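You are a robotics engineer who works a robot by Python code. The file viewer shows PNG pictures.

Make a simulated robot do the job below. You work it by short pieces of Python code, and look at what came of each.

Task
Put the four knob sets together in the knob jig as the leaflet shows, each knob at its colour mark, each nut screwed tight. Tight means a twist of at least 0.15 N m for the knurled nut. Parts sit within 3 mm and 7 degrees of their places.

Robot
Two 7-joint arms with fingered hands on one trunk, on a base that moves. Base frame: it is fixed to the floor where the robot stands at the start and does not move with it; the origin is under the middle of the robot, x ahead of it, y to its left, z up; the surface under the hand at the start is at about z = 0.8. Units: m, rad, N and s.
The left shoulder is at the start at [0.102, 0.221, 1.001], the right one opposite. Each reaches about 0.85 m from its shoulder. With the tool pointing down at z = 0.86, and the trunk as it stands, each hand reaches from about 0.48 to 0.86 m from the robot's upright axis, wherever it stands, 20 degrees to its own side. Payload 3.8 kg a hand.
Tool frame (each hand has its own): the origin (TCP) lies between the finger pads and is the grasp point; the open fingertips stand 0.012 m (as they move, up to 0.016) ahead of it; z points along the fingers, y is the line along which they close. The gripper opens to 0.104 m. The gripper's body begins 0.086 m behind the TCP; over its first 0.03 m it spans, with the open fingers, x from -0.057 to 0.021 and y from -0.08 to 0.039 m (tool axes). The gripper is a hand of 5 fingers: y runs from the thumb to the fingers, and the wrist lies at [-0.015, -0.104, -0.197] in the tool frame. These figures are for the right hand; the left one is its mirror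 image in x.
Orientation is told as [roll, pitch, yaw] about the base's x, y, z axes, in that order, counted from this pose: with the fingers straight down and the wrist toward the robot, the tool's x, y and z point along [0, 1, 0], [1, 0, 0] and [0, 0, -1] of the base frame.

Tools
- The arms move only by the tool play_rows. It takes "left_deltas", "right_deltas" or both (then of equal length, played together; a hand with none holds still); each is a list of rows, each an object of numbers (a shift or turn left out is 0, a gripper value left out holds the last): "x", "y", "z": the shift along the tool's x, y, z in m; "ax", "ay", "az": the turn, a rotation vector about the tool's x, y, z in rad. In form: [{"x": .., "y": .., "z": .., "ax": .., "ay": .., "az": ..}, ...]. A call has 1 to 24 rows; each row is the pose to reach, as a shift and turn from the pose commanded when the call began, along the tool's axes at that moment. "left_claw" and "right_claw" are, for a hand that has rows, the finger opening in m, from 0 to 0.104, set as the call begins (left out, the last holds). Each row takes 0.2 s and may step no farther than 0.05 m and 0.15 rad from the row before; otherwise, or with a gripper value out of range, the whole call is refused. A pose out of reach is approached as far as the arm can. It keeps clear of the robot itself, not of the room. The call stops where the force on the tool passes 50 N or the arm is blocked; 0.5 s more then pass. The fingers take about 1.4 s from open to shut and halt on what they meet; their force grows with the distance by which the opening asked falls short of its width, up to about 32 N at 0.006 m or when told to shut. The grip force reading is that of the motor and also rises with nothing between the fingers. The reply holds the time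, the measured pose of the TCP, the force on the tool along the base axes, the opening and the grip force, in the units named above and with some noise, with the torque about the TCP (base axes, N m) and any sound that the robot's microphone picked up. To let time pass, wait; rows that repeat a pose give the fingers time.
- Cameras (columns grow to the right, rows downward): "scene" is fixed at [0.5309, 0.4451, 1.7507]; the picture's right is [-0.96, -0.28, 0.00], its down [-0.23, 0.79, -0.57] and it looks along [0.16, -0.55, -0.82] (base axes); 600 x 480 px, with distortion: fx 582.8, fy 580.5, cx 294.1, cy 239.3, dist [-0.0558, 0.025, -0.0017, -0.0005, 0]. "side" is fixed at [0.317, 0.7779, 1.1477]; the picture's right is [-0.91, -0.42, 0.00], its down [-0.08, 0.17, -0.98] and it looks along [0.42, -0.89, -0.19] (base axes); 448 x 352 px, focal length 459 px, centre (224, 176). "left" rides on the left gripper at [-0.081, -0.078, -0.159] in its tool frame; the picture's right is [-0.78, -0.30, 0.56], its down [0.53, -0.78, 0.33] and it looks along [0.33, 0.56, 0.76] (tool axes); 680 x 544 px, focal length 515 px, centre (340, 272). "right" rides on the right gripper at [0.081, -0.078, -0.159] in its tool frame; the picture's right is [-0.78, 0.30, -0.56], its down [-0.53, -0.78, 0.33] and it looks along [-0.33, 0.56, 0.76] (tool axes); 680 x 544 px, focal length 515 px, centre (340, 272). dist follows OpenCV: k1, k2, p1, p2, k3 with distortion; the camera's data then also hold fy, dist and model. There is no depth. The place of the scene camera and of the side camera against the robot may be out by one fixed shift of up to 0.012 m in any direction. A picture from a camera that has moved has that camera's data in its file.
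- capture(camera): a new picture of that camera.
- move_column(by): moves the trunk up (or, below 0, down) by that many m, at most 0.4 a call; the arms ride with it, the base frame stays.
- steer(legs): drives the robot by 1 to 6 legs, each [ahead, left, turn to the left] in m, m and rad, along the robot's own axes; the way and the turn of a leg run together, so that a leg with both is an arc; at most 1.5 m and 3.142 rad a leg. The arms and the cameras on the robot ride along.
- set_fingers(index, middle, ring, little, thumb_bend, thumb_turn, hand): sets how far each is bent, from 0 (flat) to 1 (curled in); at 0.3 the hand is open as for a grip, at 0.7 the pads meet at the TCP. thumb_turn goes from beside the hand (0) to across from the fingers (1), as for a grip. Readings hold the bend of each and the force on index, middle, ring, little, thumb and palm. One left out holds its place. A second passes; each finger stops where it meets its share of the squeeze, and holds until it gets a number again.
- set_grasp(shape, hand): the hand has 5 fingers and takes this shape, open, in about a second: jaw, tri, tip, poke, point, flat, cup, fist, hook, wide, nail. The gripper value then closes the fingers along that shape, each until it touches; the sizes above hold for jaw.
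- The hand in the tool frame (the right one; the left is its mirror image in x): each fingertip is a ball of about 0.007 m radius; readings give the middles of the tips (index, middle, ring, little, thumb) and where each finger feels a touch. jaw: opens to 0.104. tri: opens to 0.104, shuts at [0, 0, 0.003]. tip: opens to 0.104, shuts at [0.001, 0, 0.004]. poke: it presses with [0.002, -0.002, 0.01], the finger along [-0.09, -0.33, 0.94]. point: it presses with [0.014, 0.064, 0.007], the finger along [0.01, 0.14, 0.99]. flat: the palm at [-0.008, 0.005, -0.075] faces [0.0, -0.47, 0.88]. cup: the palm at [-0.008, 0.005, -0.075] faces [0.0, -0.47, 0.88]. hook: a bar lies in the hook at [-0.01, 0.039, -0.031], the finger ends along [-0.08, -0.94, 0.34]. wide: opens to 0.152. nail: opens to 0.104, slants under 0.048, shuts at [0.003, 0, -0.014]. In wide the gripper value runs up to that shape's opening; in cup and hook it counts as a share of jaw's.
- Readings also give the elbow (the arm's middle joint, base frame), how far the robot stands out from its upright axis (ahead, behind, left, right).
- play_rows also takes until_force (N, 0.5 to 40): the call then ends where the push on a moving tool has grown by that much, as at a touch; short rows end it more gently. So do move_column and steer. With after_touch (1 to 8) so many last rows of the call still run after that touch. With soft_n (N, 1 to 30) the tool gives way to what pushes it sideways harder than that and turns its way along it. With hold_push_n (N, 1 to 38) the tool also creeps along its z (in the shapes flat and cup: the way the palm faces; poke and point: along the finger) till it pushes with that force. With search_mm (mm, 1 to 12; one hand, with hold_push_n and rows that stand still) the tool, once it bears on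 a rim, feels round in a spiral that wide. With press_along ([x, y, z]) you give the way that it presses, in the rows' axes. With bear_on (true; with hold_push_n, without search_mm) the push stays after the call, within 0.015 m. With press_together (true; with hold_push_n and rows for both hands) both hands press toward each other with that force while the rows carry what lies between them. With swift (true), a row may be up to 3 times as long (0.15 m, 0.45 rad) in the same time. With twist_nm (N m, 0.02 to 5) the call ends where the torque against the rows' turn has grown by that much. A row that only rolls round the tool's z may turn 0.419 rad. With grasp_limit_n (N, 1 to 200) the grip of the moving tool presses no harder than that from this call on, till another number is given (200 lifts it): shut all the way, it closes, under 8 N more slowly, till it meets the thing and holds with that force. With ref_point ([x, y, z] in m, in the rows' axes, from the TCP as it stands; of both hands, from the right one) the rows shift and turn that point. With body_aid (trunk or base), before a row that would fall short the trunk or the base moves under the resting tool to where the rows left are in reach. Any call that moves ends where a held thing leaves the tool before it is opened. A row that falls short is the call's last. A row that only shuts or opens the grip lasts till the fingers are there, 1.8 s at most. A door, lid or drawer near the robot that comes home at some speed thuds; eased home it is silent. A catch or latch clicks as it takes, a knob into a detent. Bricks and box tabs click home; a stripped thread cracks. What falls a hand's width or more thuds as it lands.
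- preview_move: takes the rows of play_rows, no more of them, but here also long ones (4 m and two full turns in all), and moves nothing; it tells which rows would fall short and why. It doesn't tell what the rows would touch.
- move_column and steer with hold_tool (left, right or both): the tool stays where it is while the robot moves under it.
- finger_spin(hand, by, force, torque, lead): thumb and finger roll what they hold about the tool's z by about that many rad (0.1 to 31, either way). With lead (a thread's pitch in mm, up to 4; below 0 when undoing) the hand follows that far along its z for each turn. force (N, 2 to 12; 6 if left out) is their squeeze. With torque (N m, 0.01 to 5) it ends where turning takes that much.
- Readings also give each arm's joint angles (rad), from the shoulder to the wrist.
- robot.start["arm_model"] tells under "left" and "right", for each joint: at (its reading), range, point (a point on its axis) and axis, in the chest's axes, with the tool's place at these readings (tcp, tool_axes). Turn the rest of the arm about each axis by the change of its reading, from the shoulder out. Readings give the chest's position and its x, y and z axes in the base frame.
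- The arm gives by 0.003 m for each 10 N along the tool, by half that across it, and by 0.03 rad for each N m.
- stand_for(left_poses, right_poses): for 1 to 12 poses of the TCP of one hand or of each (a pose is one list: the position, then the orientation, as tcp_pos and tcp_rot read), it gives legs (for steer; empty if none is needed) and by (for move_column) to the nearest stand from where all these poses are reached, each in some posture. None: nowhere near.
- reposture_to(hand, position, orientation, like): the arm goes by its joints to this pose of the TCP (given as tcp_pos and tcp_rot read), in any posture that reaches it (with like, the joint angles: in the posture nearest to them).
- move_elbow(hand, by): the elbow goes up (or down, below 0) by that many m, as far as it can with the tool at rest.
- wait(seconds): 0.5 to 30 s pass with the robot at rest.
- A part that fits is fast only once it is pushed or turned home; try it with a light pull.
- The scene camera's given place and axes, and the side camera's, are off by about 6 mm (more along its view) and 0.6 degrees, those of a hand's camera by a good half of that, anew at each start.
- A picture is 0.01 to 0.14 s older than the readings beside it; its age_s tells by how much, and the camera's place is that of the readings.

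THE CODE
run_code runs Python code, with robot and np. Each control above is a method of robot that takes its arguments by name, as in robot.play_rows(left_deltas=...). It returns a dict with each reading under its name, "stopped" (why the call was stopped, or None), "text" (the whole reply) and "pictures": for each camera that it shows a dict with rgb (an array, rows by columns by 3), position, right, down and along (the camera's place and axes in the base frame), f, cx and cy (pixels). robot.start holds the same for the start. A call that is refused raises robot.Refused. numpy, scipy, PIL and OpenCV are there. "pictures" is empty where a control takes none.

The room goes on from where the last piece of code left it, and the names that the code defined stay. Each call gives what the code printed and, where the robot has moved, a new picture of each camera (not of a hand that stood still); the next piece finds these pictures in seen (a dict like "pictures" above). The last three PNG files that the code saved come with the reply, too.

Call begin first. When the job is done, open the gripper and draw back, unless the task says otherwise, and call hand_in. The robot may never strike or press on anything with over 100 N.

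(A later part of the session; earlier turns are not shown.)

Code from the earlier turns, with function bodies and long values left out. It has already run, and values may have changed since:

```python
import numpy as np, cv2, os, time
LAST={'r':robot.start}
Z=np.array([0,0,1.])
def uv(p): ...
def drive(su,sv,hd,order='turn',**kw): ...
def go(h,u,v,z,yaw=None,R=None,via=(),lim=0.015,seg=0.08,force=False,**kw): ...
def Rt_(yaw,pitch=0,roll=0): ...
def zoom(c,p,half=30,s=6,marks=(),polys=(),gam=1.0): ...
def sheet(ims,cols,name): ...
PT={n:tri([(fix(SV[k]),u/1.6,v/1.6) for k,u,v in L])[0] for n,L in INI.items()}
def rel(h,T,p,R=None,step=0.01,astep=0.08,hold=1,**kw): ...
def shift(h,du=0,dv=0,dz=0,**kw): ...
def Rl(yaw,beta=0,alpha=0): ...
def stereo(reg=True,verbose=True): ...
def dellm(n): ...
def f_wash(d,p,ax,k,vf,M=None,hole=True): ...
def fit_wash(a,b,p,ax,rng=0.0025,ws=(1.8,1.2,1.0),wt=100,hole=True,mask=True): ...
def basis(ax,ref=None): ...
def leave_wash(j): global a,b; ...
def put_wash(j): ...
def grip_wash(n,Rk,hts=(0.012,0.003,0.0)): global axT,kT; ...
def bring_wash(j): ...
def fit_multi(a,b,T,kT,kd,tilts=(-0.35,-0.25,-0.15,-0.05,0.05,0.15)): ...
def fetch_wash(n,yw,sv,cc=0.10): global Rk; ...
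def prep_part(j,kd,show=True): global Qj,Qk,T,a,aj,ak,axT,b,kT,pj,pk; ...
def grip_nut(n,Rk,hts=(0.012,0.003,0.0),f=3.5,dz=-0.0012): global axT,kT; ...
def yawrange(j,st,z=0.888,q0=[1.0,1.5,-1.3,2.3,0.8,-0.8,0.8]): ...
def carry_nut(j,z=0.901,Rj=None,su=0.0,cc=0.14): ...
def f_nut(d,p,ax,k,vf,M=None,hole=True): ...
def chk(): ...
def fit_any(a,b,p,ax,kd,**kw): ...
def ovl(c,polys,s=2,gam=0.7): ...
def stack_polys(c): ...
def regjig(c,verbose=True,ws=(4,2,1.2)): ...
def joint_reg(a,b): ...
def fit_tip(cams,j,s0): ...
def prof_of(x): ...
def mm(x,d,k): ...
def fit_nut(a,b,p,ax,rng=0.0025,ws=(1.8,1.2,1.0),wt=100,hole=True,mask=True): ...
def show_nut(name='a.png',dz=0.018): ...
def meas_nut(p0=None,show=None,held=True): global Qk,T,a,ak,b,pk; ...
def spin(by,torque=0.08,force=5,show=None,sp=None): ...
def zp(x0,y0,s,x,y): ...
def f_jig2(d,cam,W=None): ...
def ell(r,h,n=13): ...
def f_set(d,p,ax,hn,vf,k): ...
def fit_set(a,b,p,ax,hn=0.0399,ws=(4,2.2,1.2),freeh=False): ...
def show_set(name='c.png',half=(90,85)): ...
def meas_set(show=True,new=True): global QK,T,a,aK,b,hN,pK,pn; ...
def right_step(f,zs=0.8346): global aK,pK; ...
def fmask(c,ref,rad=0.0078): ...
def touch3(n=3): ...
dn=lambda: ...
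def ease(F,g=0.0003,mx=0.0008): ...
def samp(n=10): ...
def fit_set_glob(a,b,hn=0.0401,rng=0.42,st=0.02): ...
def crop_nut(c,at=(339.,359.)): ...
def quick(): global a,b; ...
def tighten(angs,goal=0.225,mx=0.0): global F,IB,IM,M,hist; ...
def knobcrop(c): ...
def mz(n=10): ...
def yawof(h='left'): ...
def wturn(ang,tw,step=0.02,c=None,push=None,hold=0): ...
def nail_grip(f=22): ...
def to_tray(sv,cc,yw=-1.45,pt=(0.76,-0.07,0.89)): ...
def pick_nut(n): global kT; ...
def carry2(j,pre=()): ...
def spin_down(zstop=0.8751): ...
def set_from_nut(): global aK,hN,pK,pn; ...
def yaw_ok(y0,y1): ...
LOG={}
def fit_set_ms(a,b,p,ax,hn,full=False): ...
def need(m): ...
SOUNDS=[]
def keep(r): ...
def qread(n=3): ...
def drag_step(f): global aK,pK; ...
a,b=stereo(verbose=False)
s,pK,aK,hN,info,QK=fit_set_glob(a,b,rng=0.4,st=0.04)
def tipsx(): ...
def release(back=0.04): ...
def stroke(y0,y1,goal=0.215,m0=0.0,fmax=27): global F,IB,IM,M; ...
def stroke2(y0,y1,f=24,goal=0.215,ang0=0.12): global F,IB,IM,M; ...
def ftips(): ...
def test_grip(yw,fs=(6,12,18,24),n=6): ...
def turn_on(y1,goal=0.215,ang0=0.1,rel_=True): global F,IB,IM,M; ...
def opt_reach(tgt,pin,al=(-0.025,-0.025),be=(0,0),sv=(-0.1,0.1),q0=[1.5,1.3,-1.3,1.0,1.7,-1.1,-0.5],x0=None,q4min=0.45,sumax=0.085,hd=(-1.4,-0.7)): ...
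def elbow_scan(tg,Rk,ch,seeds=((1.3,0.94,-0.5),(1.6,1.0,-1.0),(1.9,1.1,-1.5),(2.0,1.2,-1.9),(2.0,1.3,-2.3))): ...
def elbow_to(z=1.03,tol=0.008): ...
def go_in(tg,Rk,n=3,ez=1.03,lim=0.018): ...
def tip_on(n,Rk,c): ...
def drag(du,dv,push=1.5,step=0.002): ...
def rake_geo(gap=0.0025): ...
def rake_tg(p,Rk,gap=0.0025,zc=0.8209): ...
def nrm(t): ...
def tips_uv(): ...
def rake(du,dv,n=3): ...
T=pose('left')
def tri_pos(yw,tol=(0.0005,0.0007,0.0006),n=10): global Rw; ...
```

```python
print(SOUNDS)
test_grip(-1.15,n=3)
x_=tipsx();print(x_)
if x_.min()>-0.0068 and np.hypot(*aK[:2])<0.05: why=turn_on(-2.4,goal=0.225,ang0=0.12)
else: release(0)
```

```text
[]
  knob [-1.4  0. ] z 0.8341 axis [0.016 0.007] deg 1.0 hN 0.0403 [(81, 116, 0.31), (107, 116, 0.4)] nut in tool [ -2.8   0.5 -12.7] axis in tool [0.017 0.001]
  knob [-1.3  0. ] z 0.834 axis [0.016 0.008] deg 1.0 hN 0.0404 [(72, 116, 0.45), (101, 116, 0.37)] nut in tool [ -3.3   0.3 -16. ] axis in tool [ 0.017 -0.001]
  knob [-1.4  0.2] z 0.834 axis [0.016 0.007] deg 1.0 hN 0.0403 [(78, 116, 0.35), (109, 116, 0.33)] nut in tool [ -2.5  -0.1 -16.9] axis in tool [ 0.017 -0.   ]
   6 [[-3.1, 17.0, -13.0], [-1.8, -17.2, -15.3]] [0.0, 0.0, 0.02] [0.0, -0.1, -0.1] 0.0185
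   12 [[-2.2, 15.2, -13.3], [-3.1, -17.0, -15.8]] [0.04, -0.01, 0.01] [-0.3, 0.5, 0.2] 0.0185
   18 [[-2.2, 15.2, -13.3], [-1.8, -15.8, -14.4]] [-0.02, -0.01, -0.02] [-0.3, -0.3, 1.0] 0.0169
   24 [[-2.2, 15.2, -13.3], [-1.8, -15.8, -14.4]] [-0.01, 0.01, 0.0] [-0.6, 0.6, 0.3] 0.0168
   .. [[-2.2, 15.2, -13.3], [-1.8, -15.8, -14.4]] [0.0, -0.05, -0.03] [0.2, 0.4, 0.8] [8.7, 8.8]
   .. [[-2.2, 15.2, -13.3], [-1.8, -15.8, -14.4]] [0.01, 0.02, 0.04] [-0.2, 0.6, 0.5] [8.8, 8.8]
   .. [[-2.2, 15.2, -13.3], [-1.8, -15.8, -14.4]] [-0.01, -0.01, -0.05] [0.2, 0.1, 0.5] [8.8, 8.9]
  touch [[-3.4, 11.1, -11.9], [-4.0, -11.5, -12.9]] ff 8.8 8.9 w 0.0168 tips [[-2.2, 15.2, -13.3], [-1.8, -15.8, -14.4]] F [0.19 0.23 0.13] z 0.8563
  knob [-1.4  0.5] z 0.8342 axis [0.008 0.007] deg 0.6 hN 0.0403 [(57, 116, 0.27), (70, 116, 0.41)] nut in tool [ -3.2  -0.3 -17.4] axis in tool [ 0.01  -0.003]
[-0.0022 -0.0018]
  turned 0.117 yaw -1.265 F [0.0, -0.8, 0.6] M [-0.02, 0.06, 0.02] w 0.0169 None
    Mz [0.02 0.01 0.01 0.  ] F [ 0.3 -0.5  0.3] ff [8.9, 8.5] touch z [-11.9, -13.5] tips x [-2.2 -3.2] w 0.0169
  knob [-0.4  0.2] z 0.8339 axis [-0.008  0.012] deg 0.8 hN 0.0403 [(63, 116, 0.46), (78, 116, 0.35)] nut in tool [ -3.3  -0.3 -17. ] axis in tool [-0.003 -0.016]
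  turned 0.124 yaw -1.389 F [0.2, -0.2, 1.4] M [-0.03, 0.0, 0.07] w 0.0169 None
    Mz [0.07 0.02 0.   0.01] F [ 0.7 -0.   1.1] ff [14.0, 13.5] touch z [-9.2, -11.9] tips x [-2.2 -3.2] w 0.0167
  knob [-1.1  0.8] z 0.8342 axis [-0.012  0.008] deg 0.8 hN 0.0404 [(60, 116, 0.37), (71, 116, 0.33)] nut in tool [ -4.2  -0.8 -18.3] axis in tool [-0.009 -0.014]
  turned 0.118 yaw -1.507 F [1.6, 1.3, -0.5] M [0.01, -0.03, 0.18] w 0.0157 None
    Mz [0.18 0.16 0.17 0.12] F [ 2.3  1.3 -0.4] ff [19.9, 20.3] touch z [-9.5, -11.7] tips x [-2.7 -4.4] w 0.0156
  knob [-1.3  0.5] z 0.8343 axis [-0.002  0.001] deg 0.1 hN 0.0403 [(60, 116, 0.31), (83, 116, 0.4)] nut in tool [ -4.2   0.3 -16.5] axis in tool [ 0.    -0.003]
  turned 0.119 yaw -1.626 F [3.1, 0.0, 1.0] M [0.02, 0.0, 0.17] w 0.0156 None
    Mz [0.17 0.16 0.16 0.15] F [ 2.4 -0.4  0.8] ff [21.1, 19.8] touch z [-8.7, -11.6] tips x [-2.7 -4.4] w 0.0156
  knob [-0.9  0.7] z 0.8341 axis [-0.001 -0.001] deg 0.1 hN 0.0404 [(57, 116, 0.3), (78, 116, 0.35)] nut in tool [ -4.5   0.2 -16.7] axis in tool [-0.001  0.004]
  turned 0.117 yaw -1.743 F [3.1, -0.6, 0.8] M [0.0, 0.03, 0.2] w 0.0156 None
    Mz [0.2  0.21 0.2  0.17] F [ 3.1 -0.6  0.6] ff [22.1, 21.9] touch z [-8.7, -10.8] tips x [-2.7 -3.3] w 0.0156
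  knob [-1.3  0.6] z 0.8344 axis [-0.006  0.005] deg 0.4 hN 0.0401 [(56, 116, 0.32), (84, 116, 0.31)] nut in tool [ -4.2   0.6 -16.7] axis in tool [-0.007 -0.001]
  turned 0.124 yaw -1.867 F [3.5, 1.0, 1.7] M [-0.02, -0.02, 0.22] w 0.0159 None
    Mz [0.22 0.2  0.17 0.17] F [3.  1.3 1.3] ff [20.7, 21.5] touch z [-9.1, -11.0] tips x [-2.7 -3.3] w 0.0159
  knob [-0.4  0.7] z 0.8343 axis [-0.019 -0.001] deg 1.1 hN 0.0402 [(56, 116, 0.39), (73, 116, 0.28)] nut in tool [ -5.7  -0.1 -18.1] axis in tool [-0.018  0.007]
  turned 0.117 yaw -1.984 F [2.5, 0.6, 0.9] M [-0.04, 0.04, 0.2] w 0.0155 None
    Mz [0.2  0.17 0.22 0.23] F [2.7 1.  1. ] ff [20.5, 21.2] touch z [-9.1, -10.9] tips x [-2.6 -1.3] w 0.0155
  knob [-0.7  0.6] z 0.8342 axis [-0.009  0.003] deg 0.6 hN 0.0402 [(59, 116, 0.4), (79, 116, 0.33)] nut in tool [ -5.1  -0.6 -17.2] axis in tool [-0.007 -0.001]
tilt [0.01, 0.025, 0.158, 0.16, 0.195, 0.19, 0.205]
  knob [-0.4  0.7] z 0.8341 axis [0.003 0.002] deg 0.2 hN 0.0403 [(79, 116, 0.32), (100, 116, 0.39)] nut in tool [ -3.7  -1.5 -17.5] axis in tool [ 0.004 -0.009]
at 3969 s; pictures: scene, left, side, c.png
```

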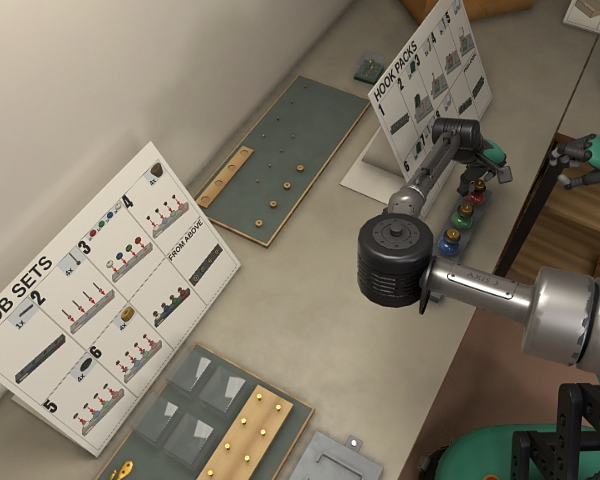

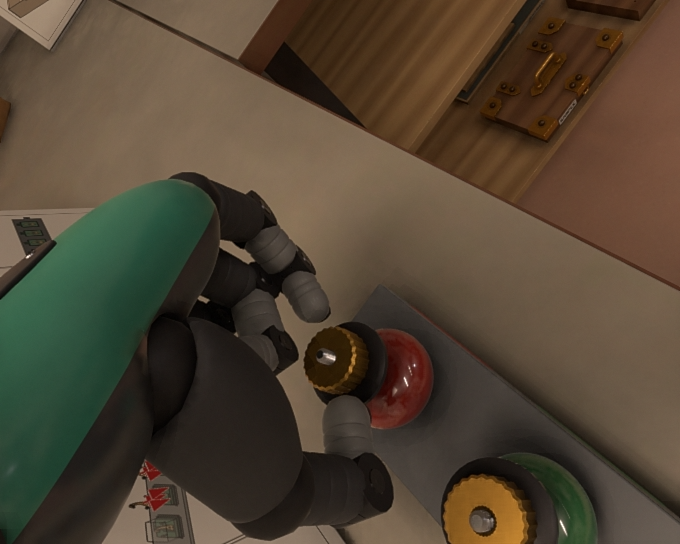

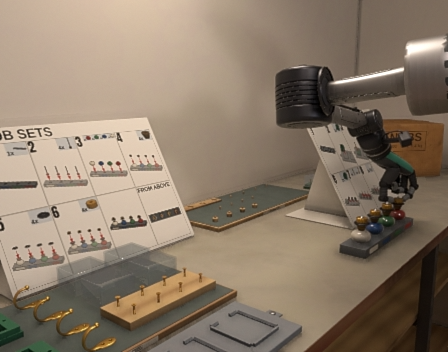

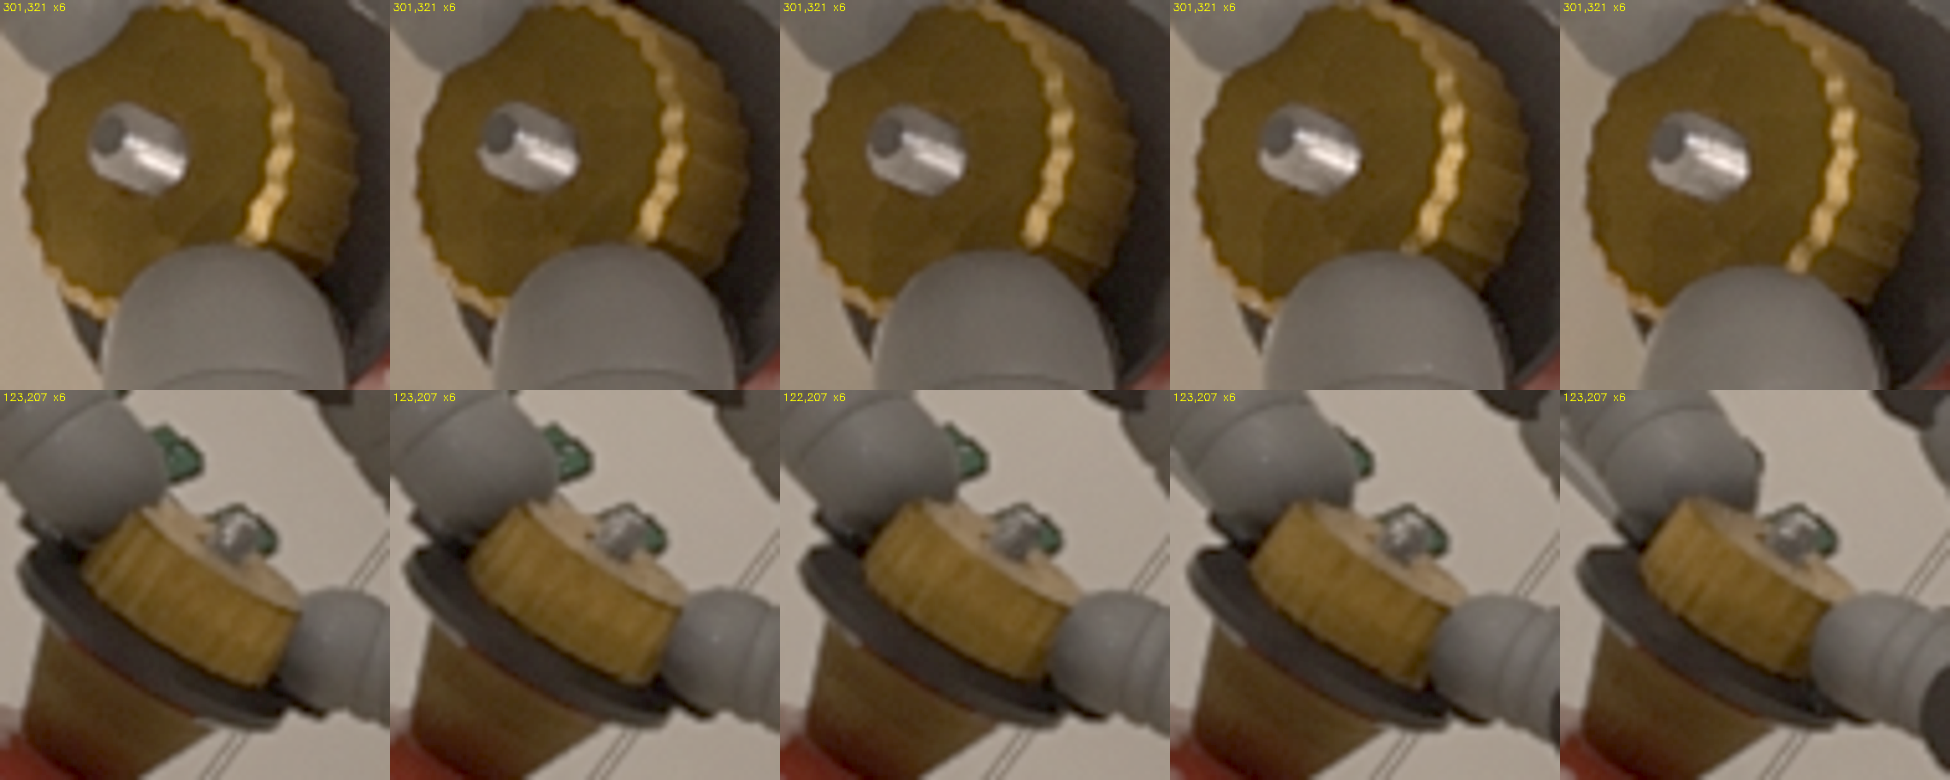

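```python
TK=np.array([-0.0027,0.0003,-0.0162])
test_grip(-1.3,n=3)
x_=tipsx();print(x_)
if x_.min()>-0.0068 and np.hypot(*aK[:2])<0.05: why=turn_on(-2.3,goal=0.225,ang0=0.12)
else: release(0)
```

```text
knob [-0.9  0.9] z 0.8342 axis [ 0.005 -0.009] deg 0.6 hN 0.0403 [(76, 116, 0.43), (106, 116, 0.36)] nut in tool [ -4.   -0.1 -14.7] axis in tool [-0.007  0.011]
  knob [-1.1  0.2] z 0.8342 axis [0.015 0.011] deg 1.0 hN 0.0402 [(84, 116, 0.38), (99, 116, 0.42)] nut in tool [ -2.    0.6 -15.7] axis in tool [ 0.008 -0.006]
  knob [-1.1  0.1] z 0.8341 axis [0.014 0.011] deg 1.0 hN 0.0403 [(79, 116, 0.46), (105, 116, 0.42)] nut in tool [ -2.    0.6 -15.6] axis in tool [ 0.007 -0.007]
  knob [-0.9  0.1] z 0.8342 axis [0.008 0.014] deg 0.9 hN 0.0403 [(86, 116, 0.45), (102, 116, 0.44)] nut in tool [ -3.6   0.5 -17.3] axis in tool [ 0.014 -0.016]
  knob [-1.1  0.2] z 0.8342 axis [0.009 0.013] deg 0.9 hN 0.0403 [(81, 116, 0.44), (101, 116, 0.47)] nut in tool [ -2.8  -0.  -15.6] axis in tool [ 0.017 -0.013]
   6 [[-3.2, 14.4, -12.8], [-3.1, -17.4, -15.2]] [-0.05, 0.01, 0.0] [-0.1, 0.2, 0.8] 0.015
   12 [[-4.1, 14.9, -12.9], [-3.1, -17.4, -15.2]] [-0.05, 0.0, 0.02] [-0.1, -1.3, 1.0] 0.0149
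   18 [[-8.1, 13.4, -12.7], [-4.0, -15.7, -15.4]] [-0.03, -0.01, 0.15] [1.5, -1.0, 0.8] 0.0142
   24 [[-4.0, 14.5, -13.3], [-4.0, -15.7, -15.4]] [0.04, 0.01, -0.03] [-0.5, 0.1, 1.4] 0.0137
   .. [[-4.0, 14.5, -13.3], [-4.0, -15.7, -15.4]] [-0.02, 0.02, -0.03] [-0.5, 0.1, 1.0] [22.1, 22.3]
   .. [[-4.0, 14.5, -13.3], [-4.0, -15.7, -15.4]] [0.05, 0.0, 0.01] [-0.1, 0.7, 1.9] [22.0, 22.3]
   .. [[-4.0, 14.5, -13.3], [-4.0, -15.7, -15.4]] [0.03, 0.01, 0.01] [-0.3, -0.4, 0.9] [22.0, 22.4]
  touch [[-1.0, 10.4, -7.4], [-0.9, -11.3, -8.6]] ff 22.0 22.2 w 0.0137 tips [[-4.0, 14.5, -13.3], [-4.0, -15.7, -15.4]] F [-0.45  0.05  0.86] z 0.8586
  knob [0.7 1. ] z 0.834 axis [-0.021  0.015] deg 1.5 hN 0.0405 [(58, 116, 0.3), (77, 116, 0.35)] nut in tool [ -4.2  -0.5 -16.2] axis in tool [-0.013 -0.025]
[-0.004 -0.004]
  turned 0.119 yaw -1.421 F [-0.6, 0.2, 0.3] M [0.04, 0.05, 0.01] w 0.0137 None
    Mz [ 0.01  0.   -0.01 -0.03] F [-0.3  0.3  1. ] ff [21.9, 22.2] touch z [-8.0, -8.8] tips x [-4. -4.] w 0.0137
  knob [-0.9  0.5] z 0.8346 axis [-0.005  0.037] deg 2.1 hN 0.0401 [(53, 116, 0.42), (75, 116, 0.43)] nut in tool [ -3.5  -0.5 -15.1] axis in tool [ 0.004 -0.039]
  knob [-1.4  0.9] z 0.8344 axis [-0.009  0.032] deg 1.9 hN 0.0403 [(58, 116, 0.37), (80, 116, 0.33)] nut in tool [ -3.3  -0.9 -15.3] axis in tool [ 0.001 -0.035]
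  turned 0.116 yaw -1.537 F [2.5, -0.2, 1.3] M [0.11, 0.02, 0.21] w 0.0136 None
    Mz [0.21 0.21 0.2  0.23] F [2.8 0.4 1.1] ff [21.4, 21.9] touch z [-8.5, -9.1] tips x [-4.2 -4. ] w 0.0136
  knob [-1.2  0.8] z 0.8343 axis [0.005 0.003] deg 0.3 hN 0.0402 [(52, 116, 0.31), (88, 116, 0.4)] nut in tool [ -3.8  -0.3 -14.8] axis in tool [ 0.013 -0.004]
  turned 0.121 yaw -1.656 F [3.1, 0.4, 1.5] M [0.05, -0.05, 0.21] w 0.0137 None
    Mz [0.21 0.21 0.24 0.23] F [2.8 0.6 1. ] ff [21.0, 21.6] touch z [-9.1, -9.3] tips x [-4.6 -4. ] w 0.0138
  knob [0.2 0.5] z 0.8339 axis [-0.008  0.001] deg 0.5 hN 0.0404 [(55, 116, 0.34), (86, 116, 0.44)] nut in tool [ -4.6  -0.5 -15.8] axis in tool [-0.004 -0.006]
  turned 0.119 yaw -1.775 F [2.8, 0.7, 1.0] M [0.04, -0.05, 0.23] w 0.0138 None
    Mz [0.23 0.22 0.22 0.22] F [2.5 0.8 1.4] ff [21.2, 22.2] touch z [-9.1, -9.0] tips x [-4.6 -4. ] w 0.0136
  knob [-0.9  0.7] z 0.8345 axis [-0.     0.007] deg 0.4 hN 0.0402 [(44, 116, 0.35), (81, 116, 0.32)] nut in tool [ -3.9  -1.1 -15.1] axis in tool [ 0.004 -0.012]
tight [-0.007, 0.212, 0.222, 0.223]
  turned -0.033 yaw -1.741 F [4.0, -0.8, 3.5] M [0.05, 0.01, 0.19] w 0.0137 None
  knob [0.2 0.8] z 0.8339 axis [-0.002  0.004] deg 0.3 hN 0.0403 [(72, 116, 0.45), (106, 116, 0.32)] nut in tool [ -3.3  -1.4 -17.6] axis in tool [ 0.003 -0.003]
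at 3997 s; pictures: scene, left, side, c.png
```

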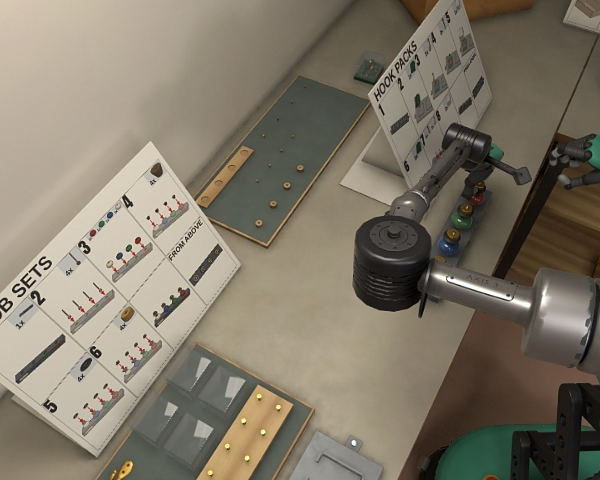

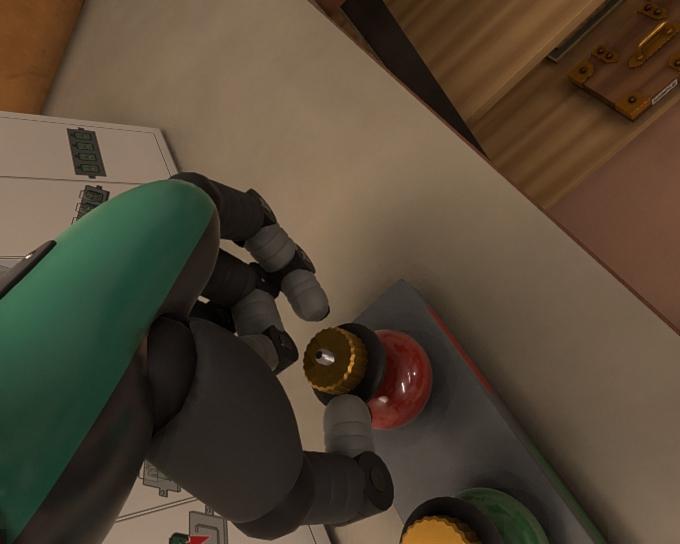

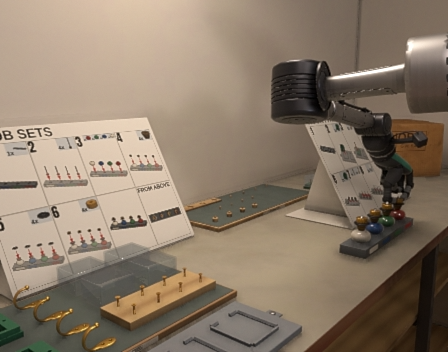

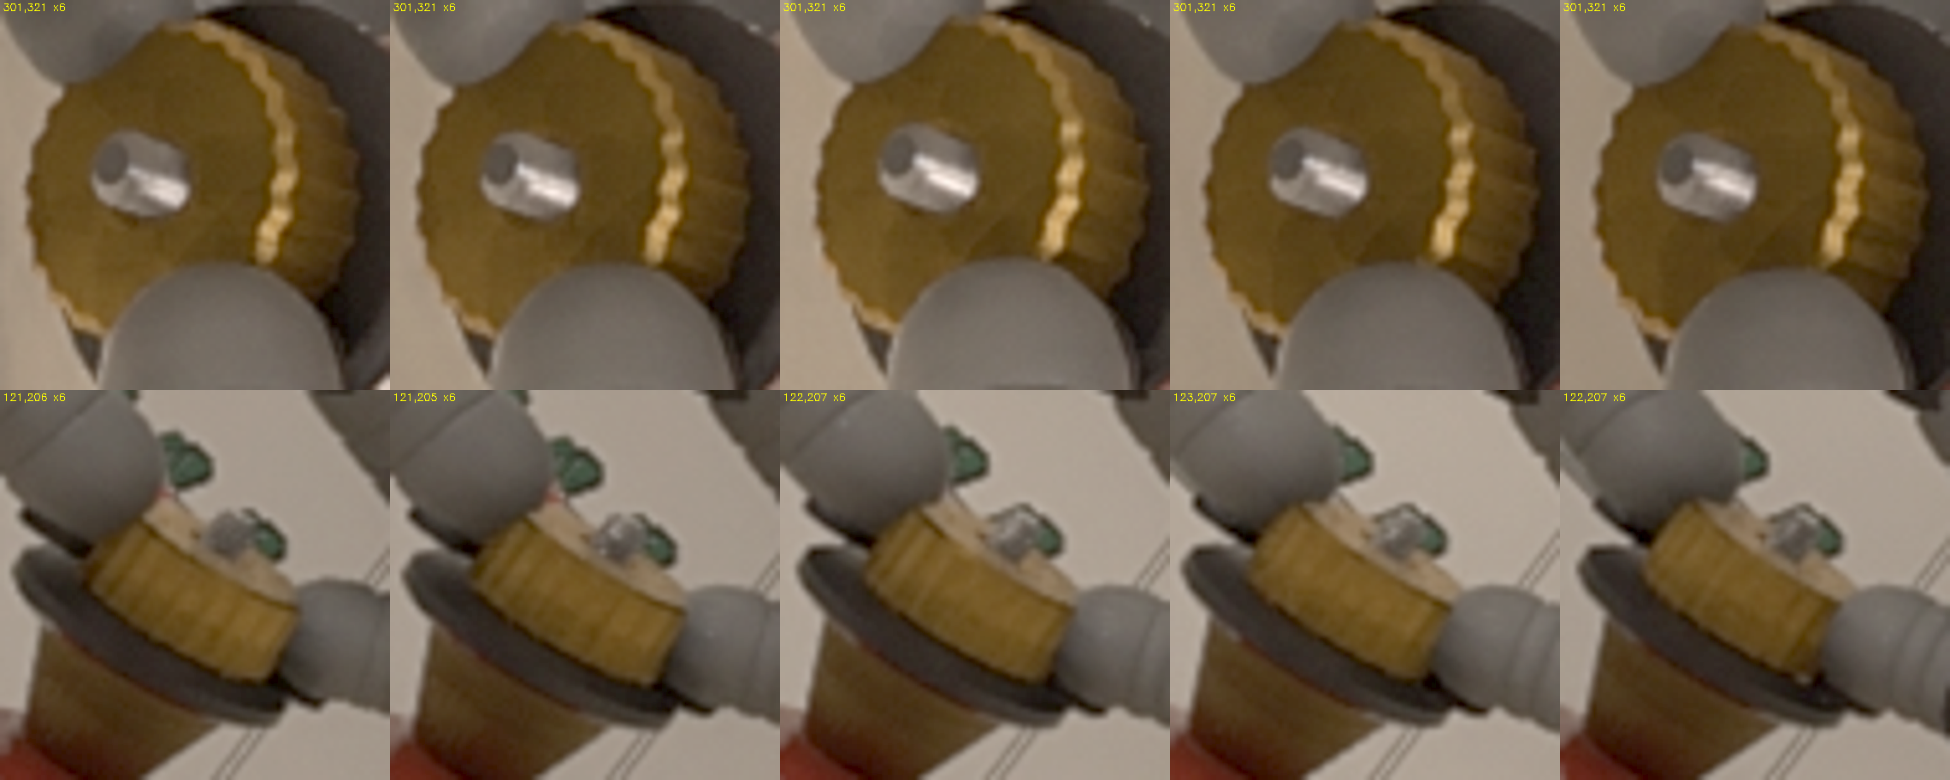

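```python
r=shift('left',dz=0.012,step=0.002,until_force=2);print(r['stopped'])
print({k:v[-3:] for k,v in LOG.items()})
ims=[]
for j in ('j4','j3','j2','j1'):
    JJ=j;u_,v_=uv(PT[j])[:2]
    if j=='j2': drive(0.0,0.11,-1.03,hold_tool='both')
    go('left',u_+0.003,v_,0.905,R=Rl(-1.3))
    go('right',0.36,v_-0.087,0.886,R=Rt_(0.15,-0.9))
    pK=np.r_[PT[j][:2],0.8342];aK=Z.copy();hN=0.04;pn=pK+aK*hN
    print(j);meas_set(False);meas_set(False)
    ims.append(zoom(b,pK+Z*0.018,half=80,s=3,gam=0.7))
sheet(ims,4,'a.png')
```

```text
None
{'j2': [[-0.005, -0.022, 0.033, 0.15, 0.183, 0.237], [0.042, 0.107, 0.203, 0.253], [0.073, 0.17, 0.242]], 'j3': [[0.025, 0.025, 0.033, 0.068, 0.068, 0.045, 0.075, 0.073, 0.077, 0.085, 0.087, 0.095], [-0.005, 0.025, 0.043, 0.105, 0.092, 0.122, 0.13, 0.135, 0.145, 0.165, 0.155, 0.178, 0.2], [0.128, 0.16, 0.178, 0.223, 0.23]], 'j4': [[-0.015, 0.013, 0.05, 0.118, -0.008], [0.01, 0.025, 0.158, 0.16, 0.195, 0.19, 0.205], [-0.007, 0.212, 0.222, 0.223]]}
left at [ 0.4782 -0.2605  0.907 ] -1.296 {'hook': (0.079, 'lit'), 'knob': (0.344, 'elbow'), 'wall': (0.437, 'elbow'), 'table': (0.172, 'wrist')} q [1.452, 1.246, -1.475, 1.997, 1.079, -0.925, 0.632]
right at [ 0.3601 -0.3474  0.8862] 0.155 {'hook': (0.187, 'tip'), 'knob': (0.608, 'tip'), 'wall': (0.633, 'tip'), 'table': (0.195, 'wrist')} q [0.635, 0.36, -0.777, 1.492, 1.995, -0.522, -1.388]
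j4
  knob [-1.1  0.6] z 0.8342 axis [ 0.008 -0.002] deg 0.5 hN 0.0404 [(91, 116, 0.44), (98, 116, 0.42)] nut in tool [-5.2 -1.6 31.5] axis in tool [0.008 0.005]
  knob [-1.1  0.7] z 0.8342 axis [ 0.002 -0.007] deg 0.4 hN 0.0403 [(86, 116, 0.43), (102, 116, 0.41)] nut in tool [-5.4 -1.6 31.3] axis in tool [0.001 0.008]
left at [ 0.4758 -0.1887  0.9055] -1.3 {'hook': (0.079, 'lit'), 'knob': (0.365, 'elbow'), 'wall': (0.453, 'elbow'), 'table': (0.171, 'wrist')} q [1.405, 1.497, -1.468, 2.197, 1.098, -0.869, 0.593]
right at [ 0.3583 -0.2759  0.8849] 0.151 {'hook': (0.187, 'tip'), 'knob': (0.559, 'tip'), 'wall': (0.633, 'tip'), 'table': (0.194, 'wrist')} q [0.565, 0.407, -0.899, 1.695, 1.847, -0.335, -1.241]
j3
  knob [-0.6  0.6] z 0.8345 axis [ 0.    -0.025] deg 1.4 hN 0.0398 [(99, 116, 0.39), (99, 116, 0.32)] nut in tool [-3.8  1.3 31.9] axis in tool [-0.007  0.021]
  knob [-0.6  0.4] z 0.8344 axis [-0.002 -0.021] deg 1.2 hN 0.04 [(99, 116, 0.37), (108, 116, 0.36)] nut in tool [-3.8  1.4 31.9] axis in tool [-0.008  0.017]
stand [ 0.0006  0.1122 -1.0329] None [0.562, 0.368, 0.564, 0.385] None
left at [ 0.4778 -0.1201  0.9034] -1.299 {'hook': (0.09, 'lit'), 'knob': (0.364, 'lit'), 'wall': (0.461, 'elbow'), 'table': (0.171, 'wrist')} q [1.414, 1.571, -1.497, 2.241, 1.105, -0.84, 0.574]
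right at [ 0.3596 -0.2055  0.8866] 0.151 {'hook': (0.187, 'tip'), 'knob': (0.517, 'tip'), 'wall': (0.634, 'tip'), 'table': (0.195, 'wrist')} q [0.579, 0.436, -0.974, 1.749, 1.78, -0.258, -1.155]
j2
  knob [-0.5 -0.4] z 0.8344 axis [0.004 0.006] deg 0.4 hN 0.0399 [(100, 116, 0.37), (107, 116, 0.3)] nut in tool [-4.  -0.8 31.2] axis in tool [ 0.006 -0.007]
  knob [-0.6 -0.4] z 0.8344 axis [0.006 0.003] deg 0.4 hN 0.0398 [(99, 116, 0.43), (104, 116, 0.26)] nut in tool [-4.  -0.7 31.2] axis in tool [ 0.007 -0.004]
left at [ 0.4783 -0.0482  0.9062] -1.3 {'hook': (0.137, 'lit'), 'knob': (0.33, 'lit'), 'wall': (0.469, 'lit'), 'table': (0.191, 'wrist')} q [1.37, 1.852, -1.508, 2.384, 1.189, -0.73, 0.429]
right at [ 0.3602 -0.137   0.8865] 0.14 {'hook': (0.192, 'tip'), 'knob': (0.482, 'tip'), 'wall': (0.634, 'tip'), 'table': (0.196, 'wrist')} q [0.45, 0.382, -1.004, 1.881, 1.121, -0.216, -0.627]
j1
  knob [-0.3 -1. ] z 0.8339 axis [-0.003  0.018] deg 1.0 hN 0.0402 [(96, 116, 0.31), (106, 116, 0.33)] nut in tool [-4.8  0.9 32.5] axis in tool [-0.001 -0.021]
  knob [-0.3 -1. ] z 0.8339 axis [-0.006  0.017] deg 1.0 hN 0.0402 [(97, 116, 0.26), (107, 116, 0.42)] nut in tool [-4.8  1.  32.4] axis in tool [-0.004 -0.021]
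at 4015 s; pictures: scene, right, left, side, a.png
```

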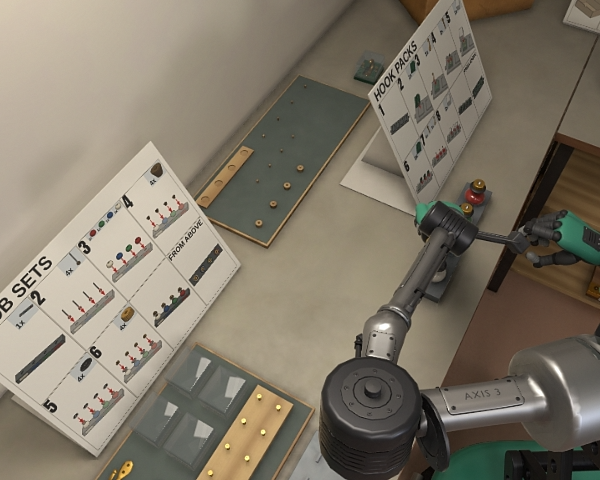

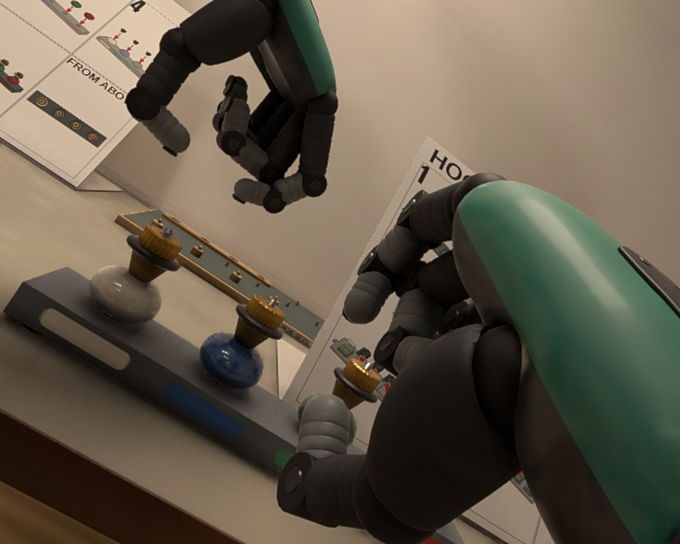

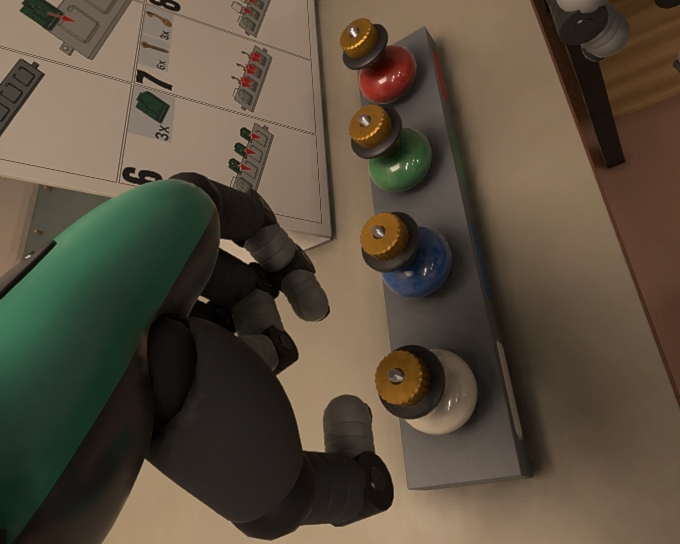

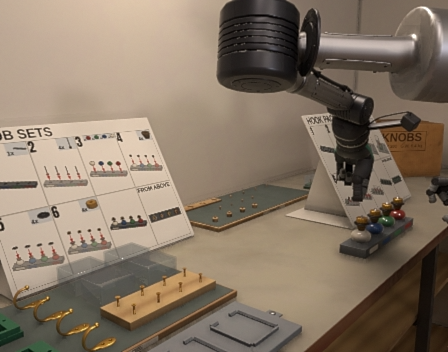

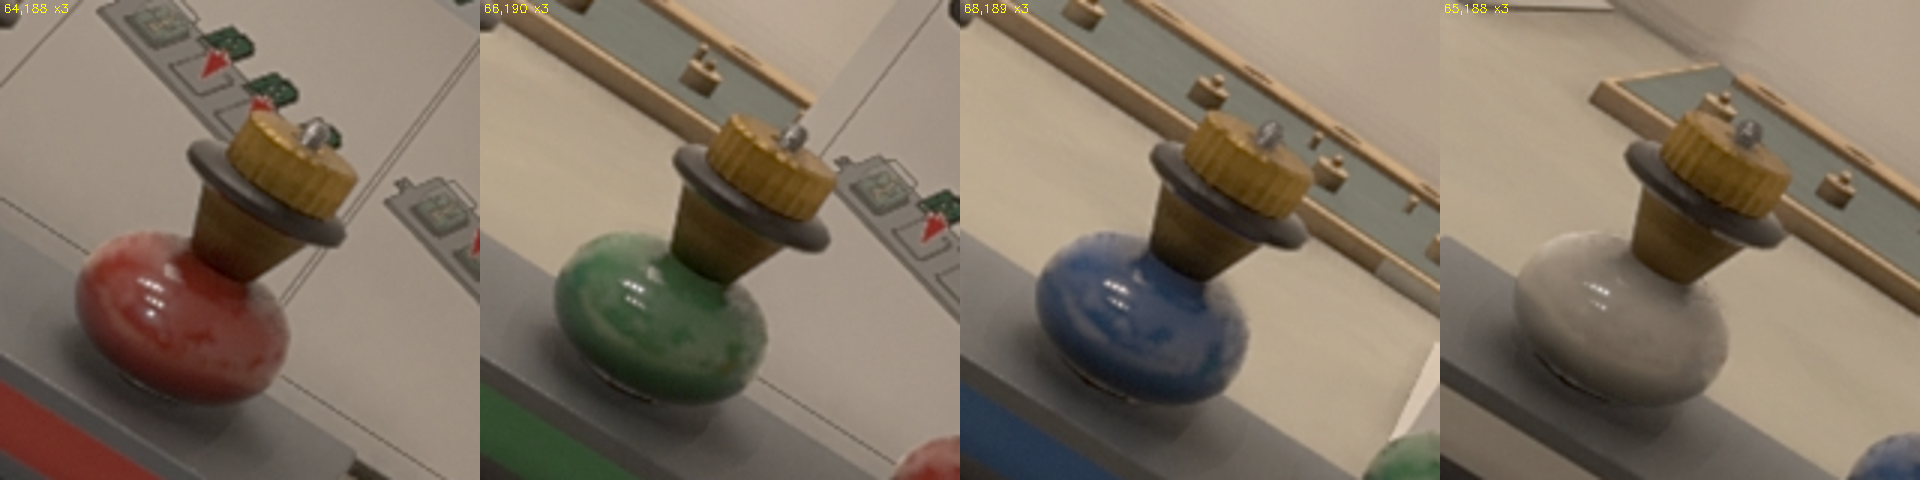

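```python
JJ='j1'
r=rel('left',T,pn-Rl(-1.4)@TK+Z*0.012,Rl(-1.4),step=0.004,until_force=2);meas_set(False)
yaw_ok(-1.4,-2.3)
test_grip(-1.4,n=3)
x_=tipsx();print(x_)
if x_.min()>-0.0068 and np.hypot(*aK[:2])<0.05: why=turn_on(-2.3,goal=0.205,ang0=0.1)
else: release(0)
```

```text
knob [-0.3 -0.9] z 0.834 axis [-0.01   0.011] deg 0.9 hN 0.0401 [(87, 116, 0.26), (103, 116, 0.33)] nut in tool [-2.9  0.1 -3.7] axis in tool [-0.01  -0.011]
  range -1.4 -2.3 [ 1.35  1.62 -1.55  1.96  2.08 -0.93 -1.2 ] {'hook': (0.109, 'lit'), 'knob': (0.272, 'wrist'), 'wall': (0.394, 'wrist'), 'table': (0.145, 'wrist')} 0.0 every row is in reach
  knob [-0.6 -0.9] z 0.834 axis [-0.006  0.013] deg 0.8 hN 0.0402 [(87, 116, 0.26), (103, 116, 0.33)] nut in tool [ -1.7   0.5 -16.4] axis in tool [-0.004 -0.013]
  knob [-0.5 -0.7] z 0.8341 axis [-0.011  0.011] deg 0.9 hN 0.0401 [(85, 116, 0.27), (101, 116, 0.33)] nut in tool [ -3.3  -0.1 -16.7] axis in tool [-0.009 -0.01 ]
  knob [-0.5 -0.7] z 0.8342 axis [-0.009  0.013] deg 0.9 hN 0.04 [(84, 116, 0.27), (97, 116, 0.29)] nut in tool [ -2.    0.4 -15.8] axis in tool [-0.006 -0.013]
  knob [-0.5 -0.8] z 0.8341 axis [-0.007  0.013] deg 0.8 hN 0.0402 [(84, 116, 0.25), (97, 116, 0.35)] nut in tool [ -2.    0.4 -16.2] axis in tool [-0.004 -0.012]
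  knob [-0.4 -0.9] z 0.8339 axis [-0.005  0.018] deg 1.1 hN 0.0402 [(84, 116, 0.23), (101, 116, 0.38)] nut in tool [ -2.    0.3 -16.3] axis in tool [-0.002 -0.017]
  knob [-0.3 -1. ] z 0.8338 axis [-0.001  0.021] deg 1.2 hN 0.0403 [(83, 116, 0.31), (107, 116, 0.32)] nut in tool [ -3.3   0.7 -15.5] axis in tool [ 0.001 -0.02 ]
  knob [-0.4 -0.9] z 0.8339 axis [-0.004  0.017] deg 1.0 hN 0.0403 [(84, 116, 0.29), (102, 116, 0.36)] nut in tool [ -2.9   0.2 -16.2] axis in tool [-0.001 -0.016]
   6 [[-2.9, 14.2, -13.0], [-3.5, -18.4, -15.1]] [-0.06, -0.04, 0.02] [0.4, -0.3, 2.0] 0.0152
   12 [[-3.2, 12.0, -13.1], [-2.9, -17.1, -13.3]] [0.01, -0.02, -0.02] [0.3, -0.1, 3.6] 0.011
   18 [[-3.6, 10.4, -14.9], [-3.4, -11.3, -15.7]] [0.02, 0.02, 0.0] [0.4, 0.1, 3.2] 0.0076
   24 [[-3.6, 10.4, -14.9], [-1.5, -11.5, -15.2]] [0.0, 0.02, -0.03] [0.0, -0.2, 2.6] 0.0081
   .. [[-3.6, 10.4, -14.9], [-1.5, -11.5, -15.2]] [-0.02, 0.0, 0.02] [-0.5, 1.6, 2.8] [0.1, 0.1]
   .. [[-3.6, 10.4, -14.9], [-1.5, -11.5, -15.2]] [-0.03, -0.01, 0.04] [1.4, 0.3, 2.4] [0.0, 0.1]
   .. [[-3.6, 10.4, -14.9], [-3.3, -12.0, -14.8]] [-0.03, 0.01, 0.01] [1.0, -0.5, 3.4] [0.1, 0.0]
  touch [[nan, nan, nan], [nan, nan, nan]] ff 0.2 0.0 w 0.0081 tips [[-3.6, 10.4, -14.9], [-3.3, -12.0, -14.8]] F [ 0.39 -0.11  2.7 ] z 0.8584
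  knob [ 1.  -0.8] z 0.8343 axis [-0.077  0.005] deg 4.4 hN 0.0403 [(14, 116, 0.3), (53, 116, 0.36)] nut in tool [ -4.9   0.2 -16. ] axis in tool [-0.075 -0.016]
[-0.0036 -0.0033]
  knob [ 3.  -1.2] z 0.8341 axis [-0.131 -0.005] deg 7.6 hN 0.0416 [(23, 116, 0.3), (61, 116, 0.54)] nut in tool [ -5.1   1.3 -15.8] axis in tool [-0.13  -0.016]
at 4037 s; pictures: scene, left, side, c.png
```

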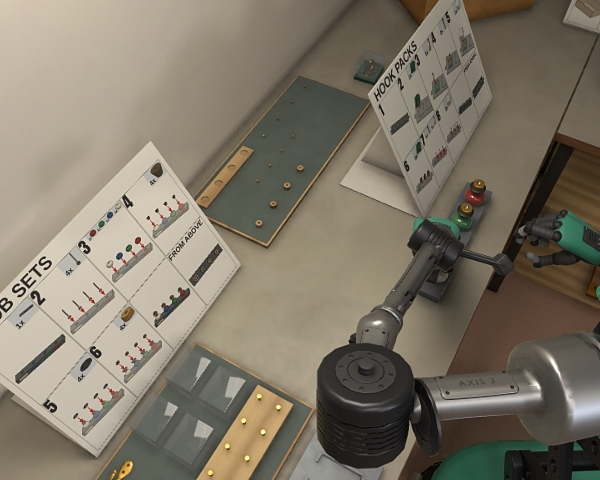

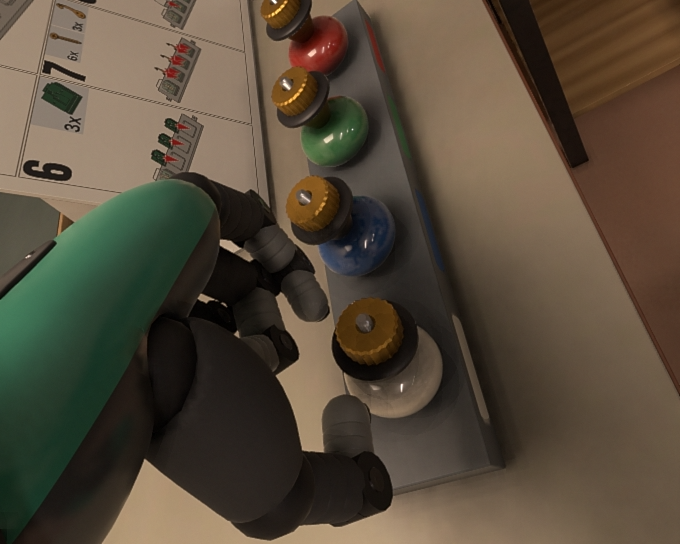

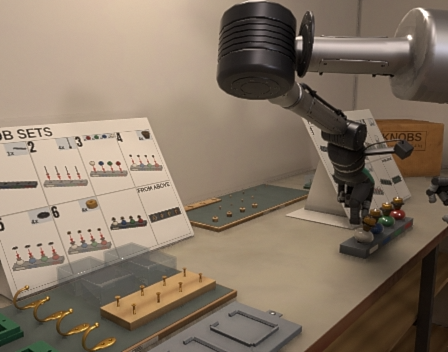

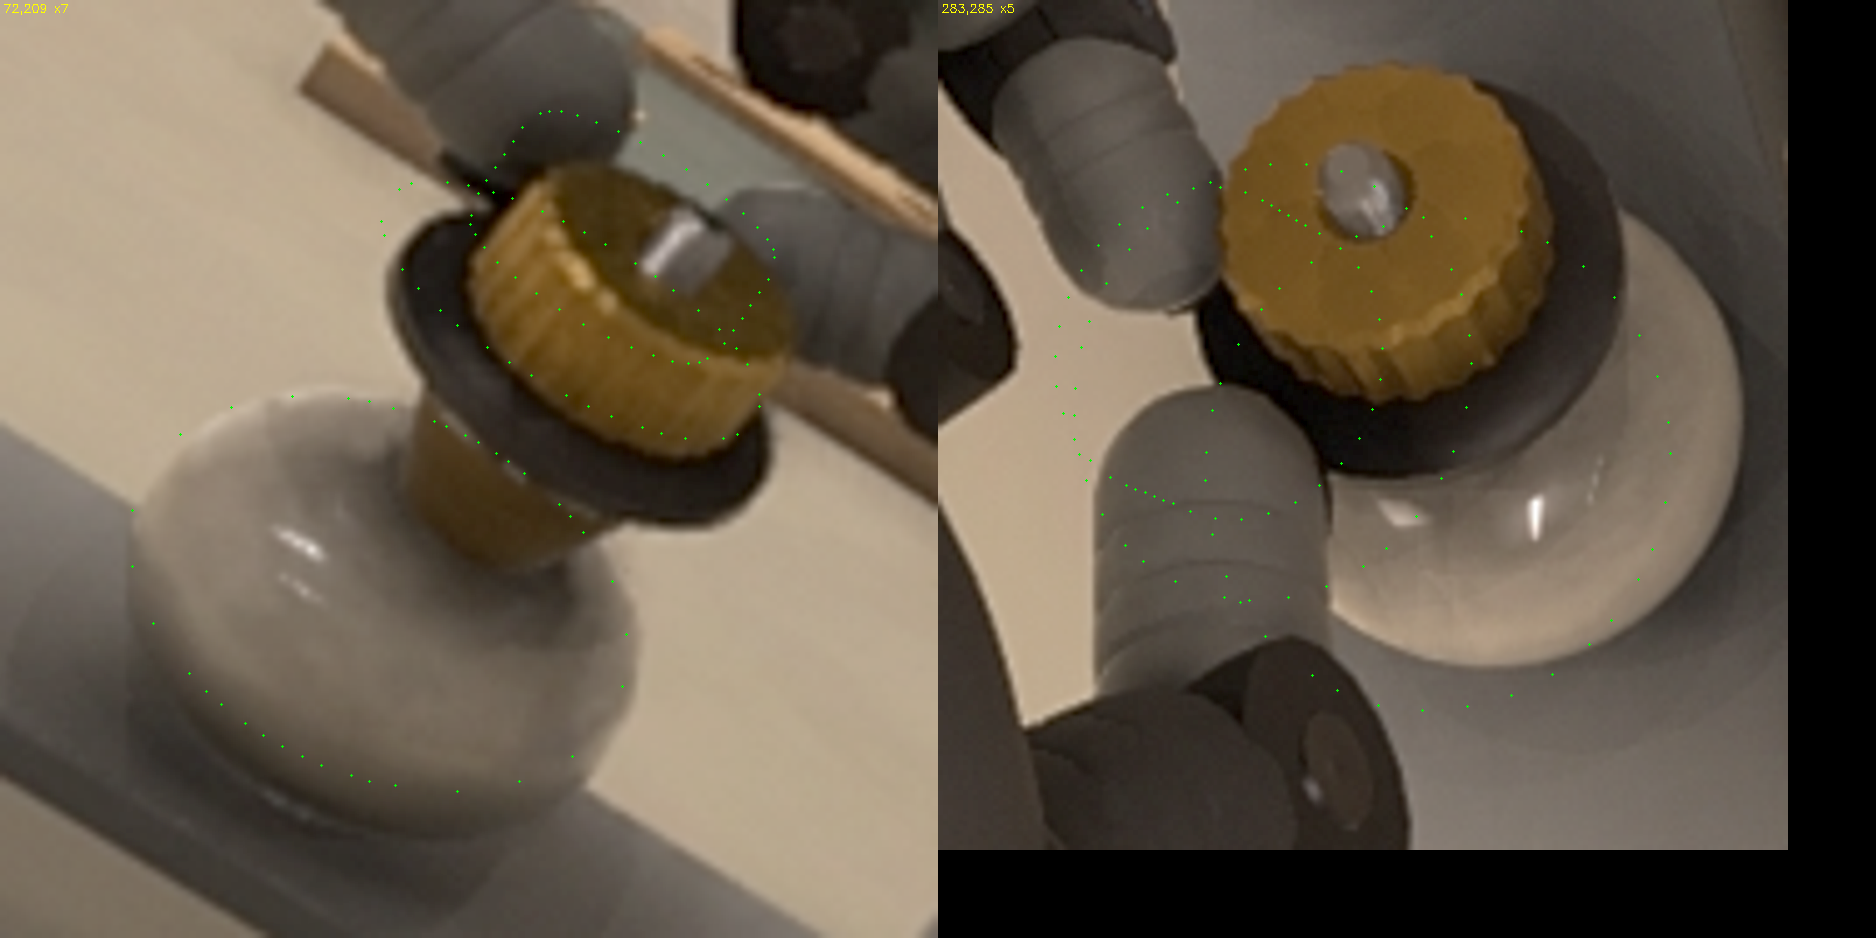

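```python
a,b=stereo(verbose=False)
s,pK,aK,hN,info,QK=fit_set_glob(a,b,st=0.04);meas_set(True,False)
print(LAST['r']['left_force'],LAST['r']['left_fingertips'])
```

```text
knob [-5.  -2.3] z 0.8349 axis [-0.275 -0.097] deg 17.0 hN 0.0398 [(79, 116, 0.38), (96, 116, 0.32)] nut in tool [-19.1   3.8 -13.2] axis in tool [-0.288  0.051]
[0.3, 0.1, 0.1] [[-0.0023, 0.023, -0.0138], [0.0086, -0.0036, -0.0471], [0.026, -0.007, -0.055], [0.0359, -0.0079, -0.0615], [-0.0019, -0.0241, -0.0154]]
at 4038 s; pictures: scene, side, c.png
```

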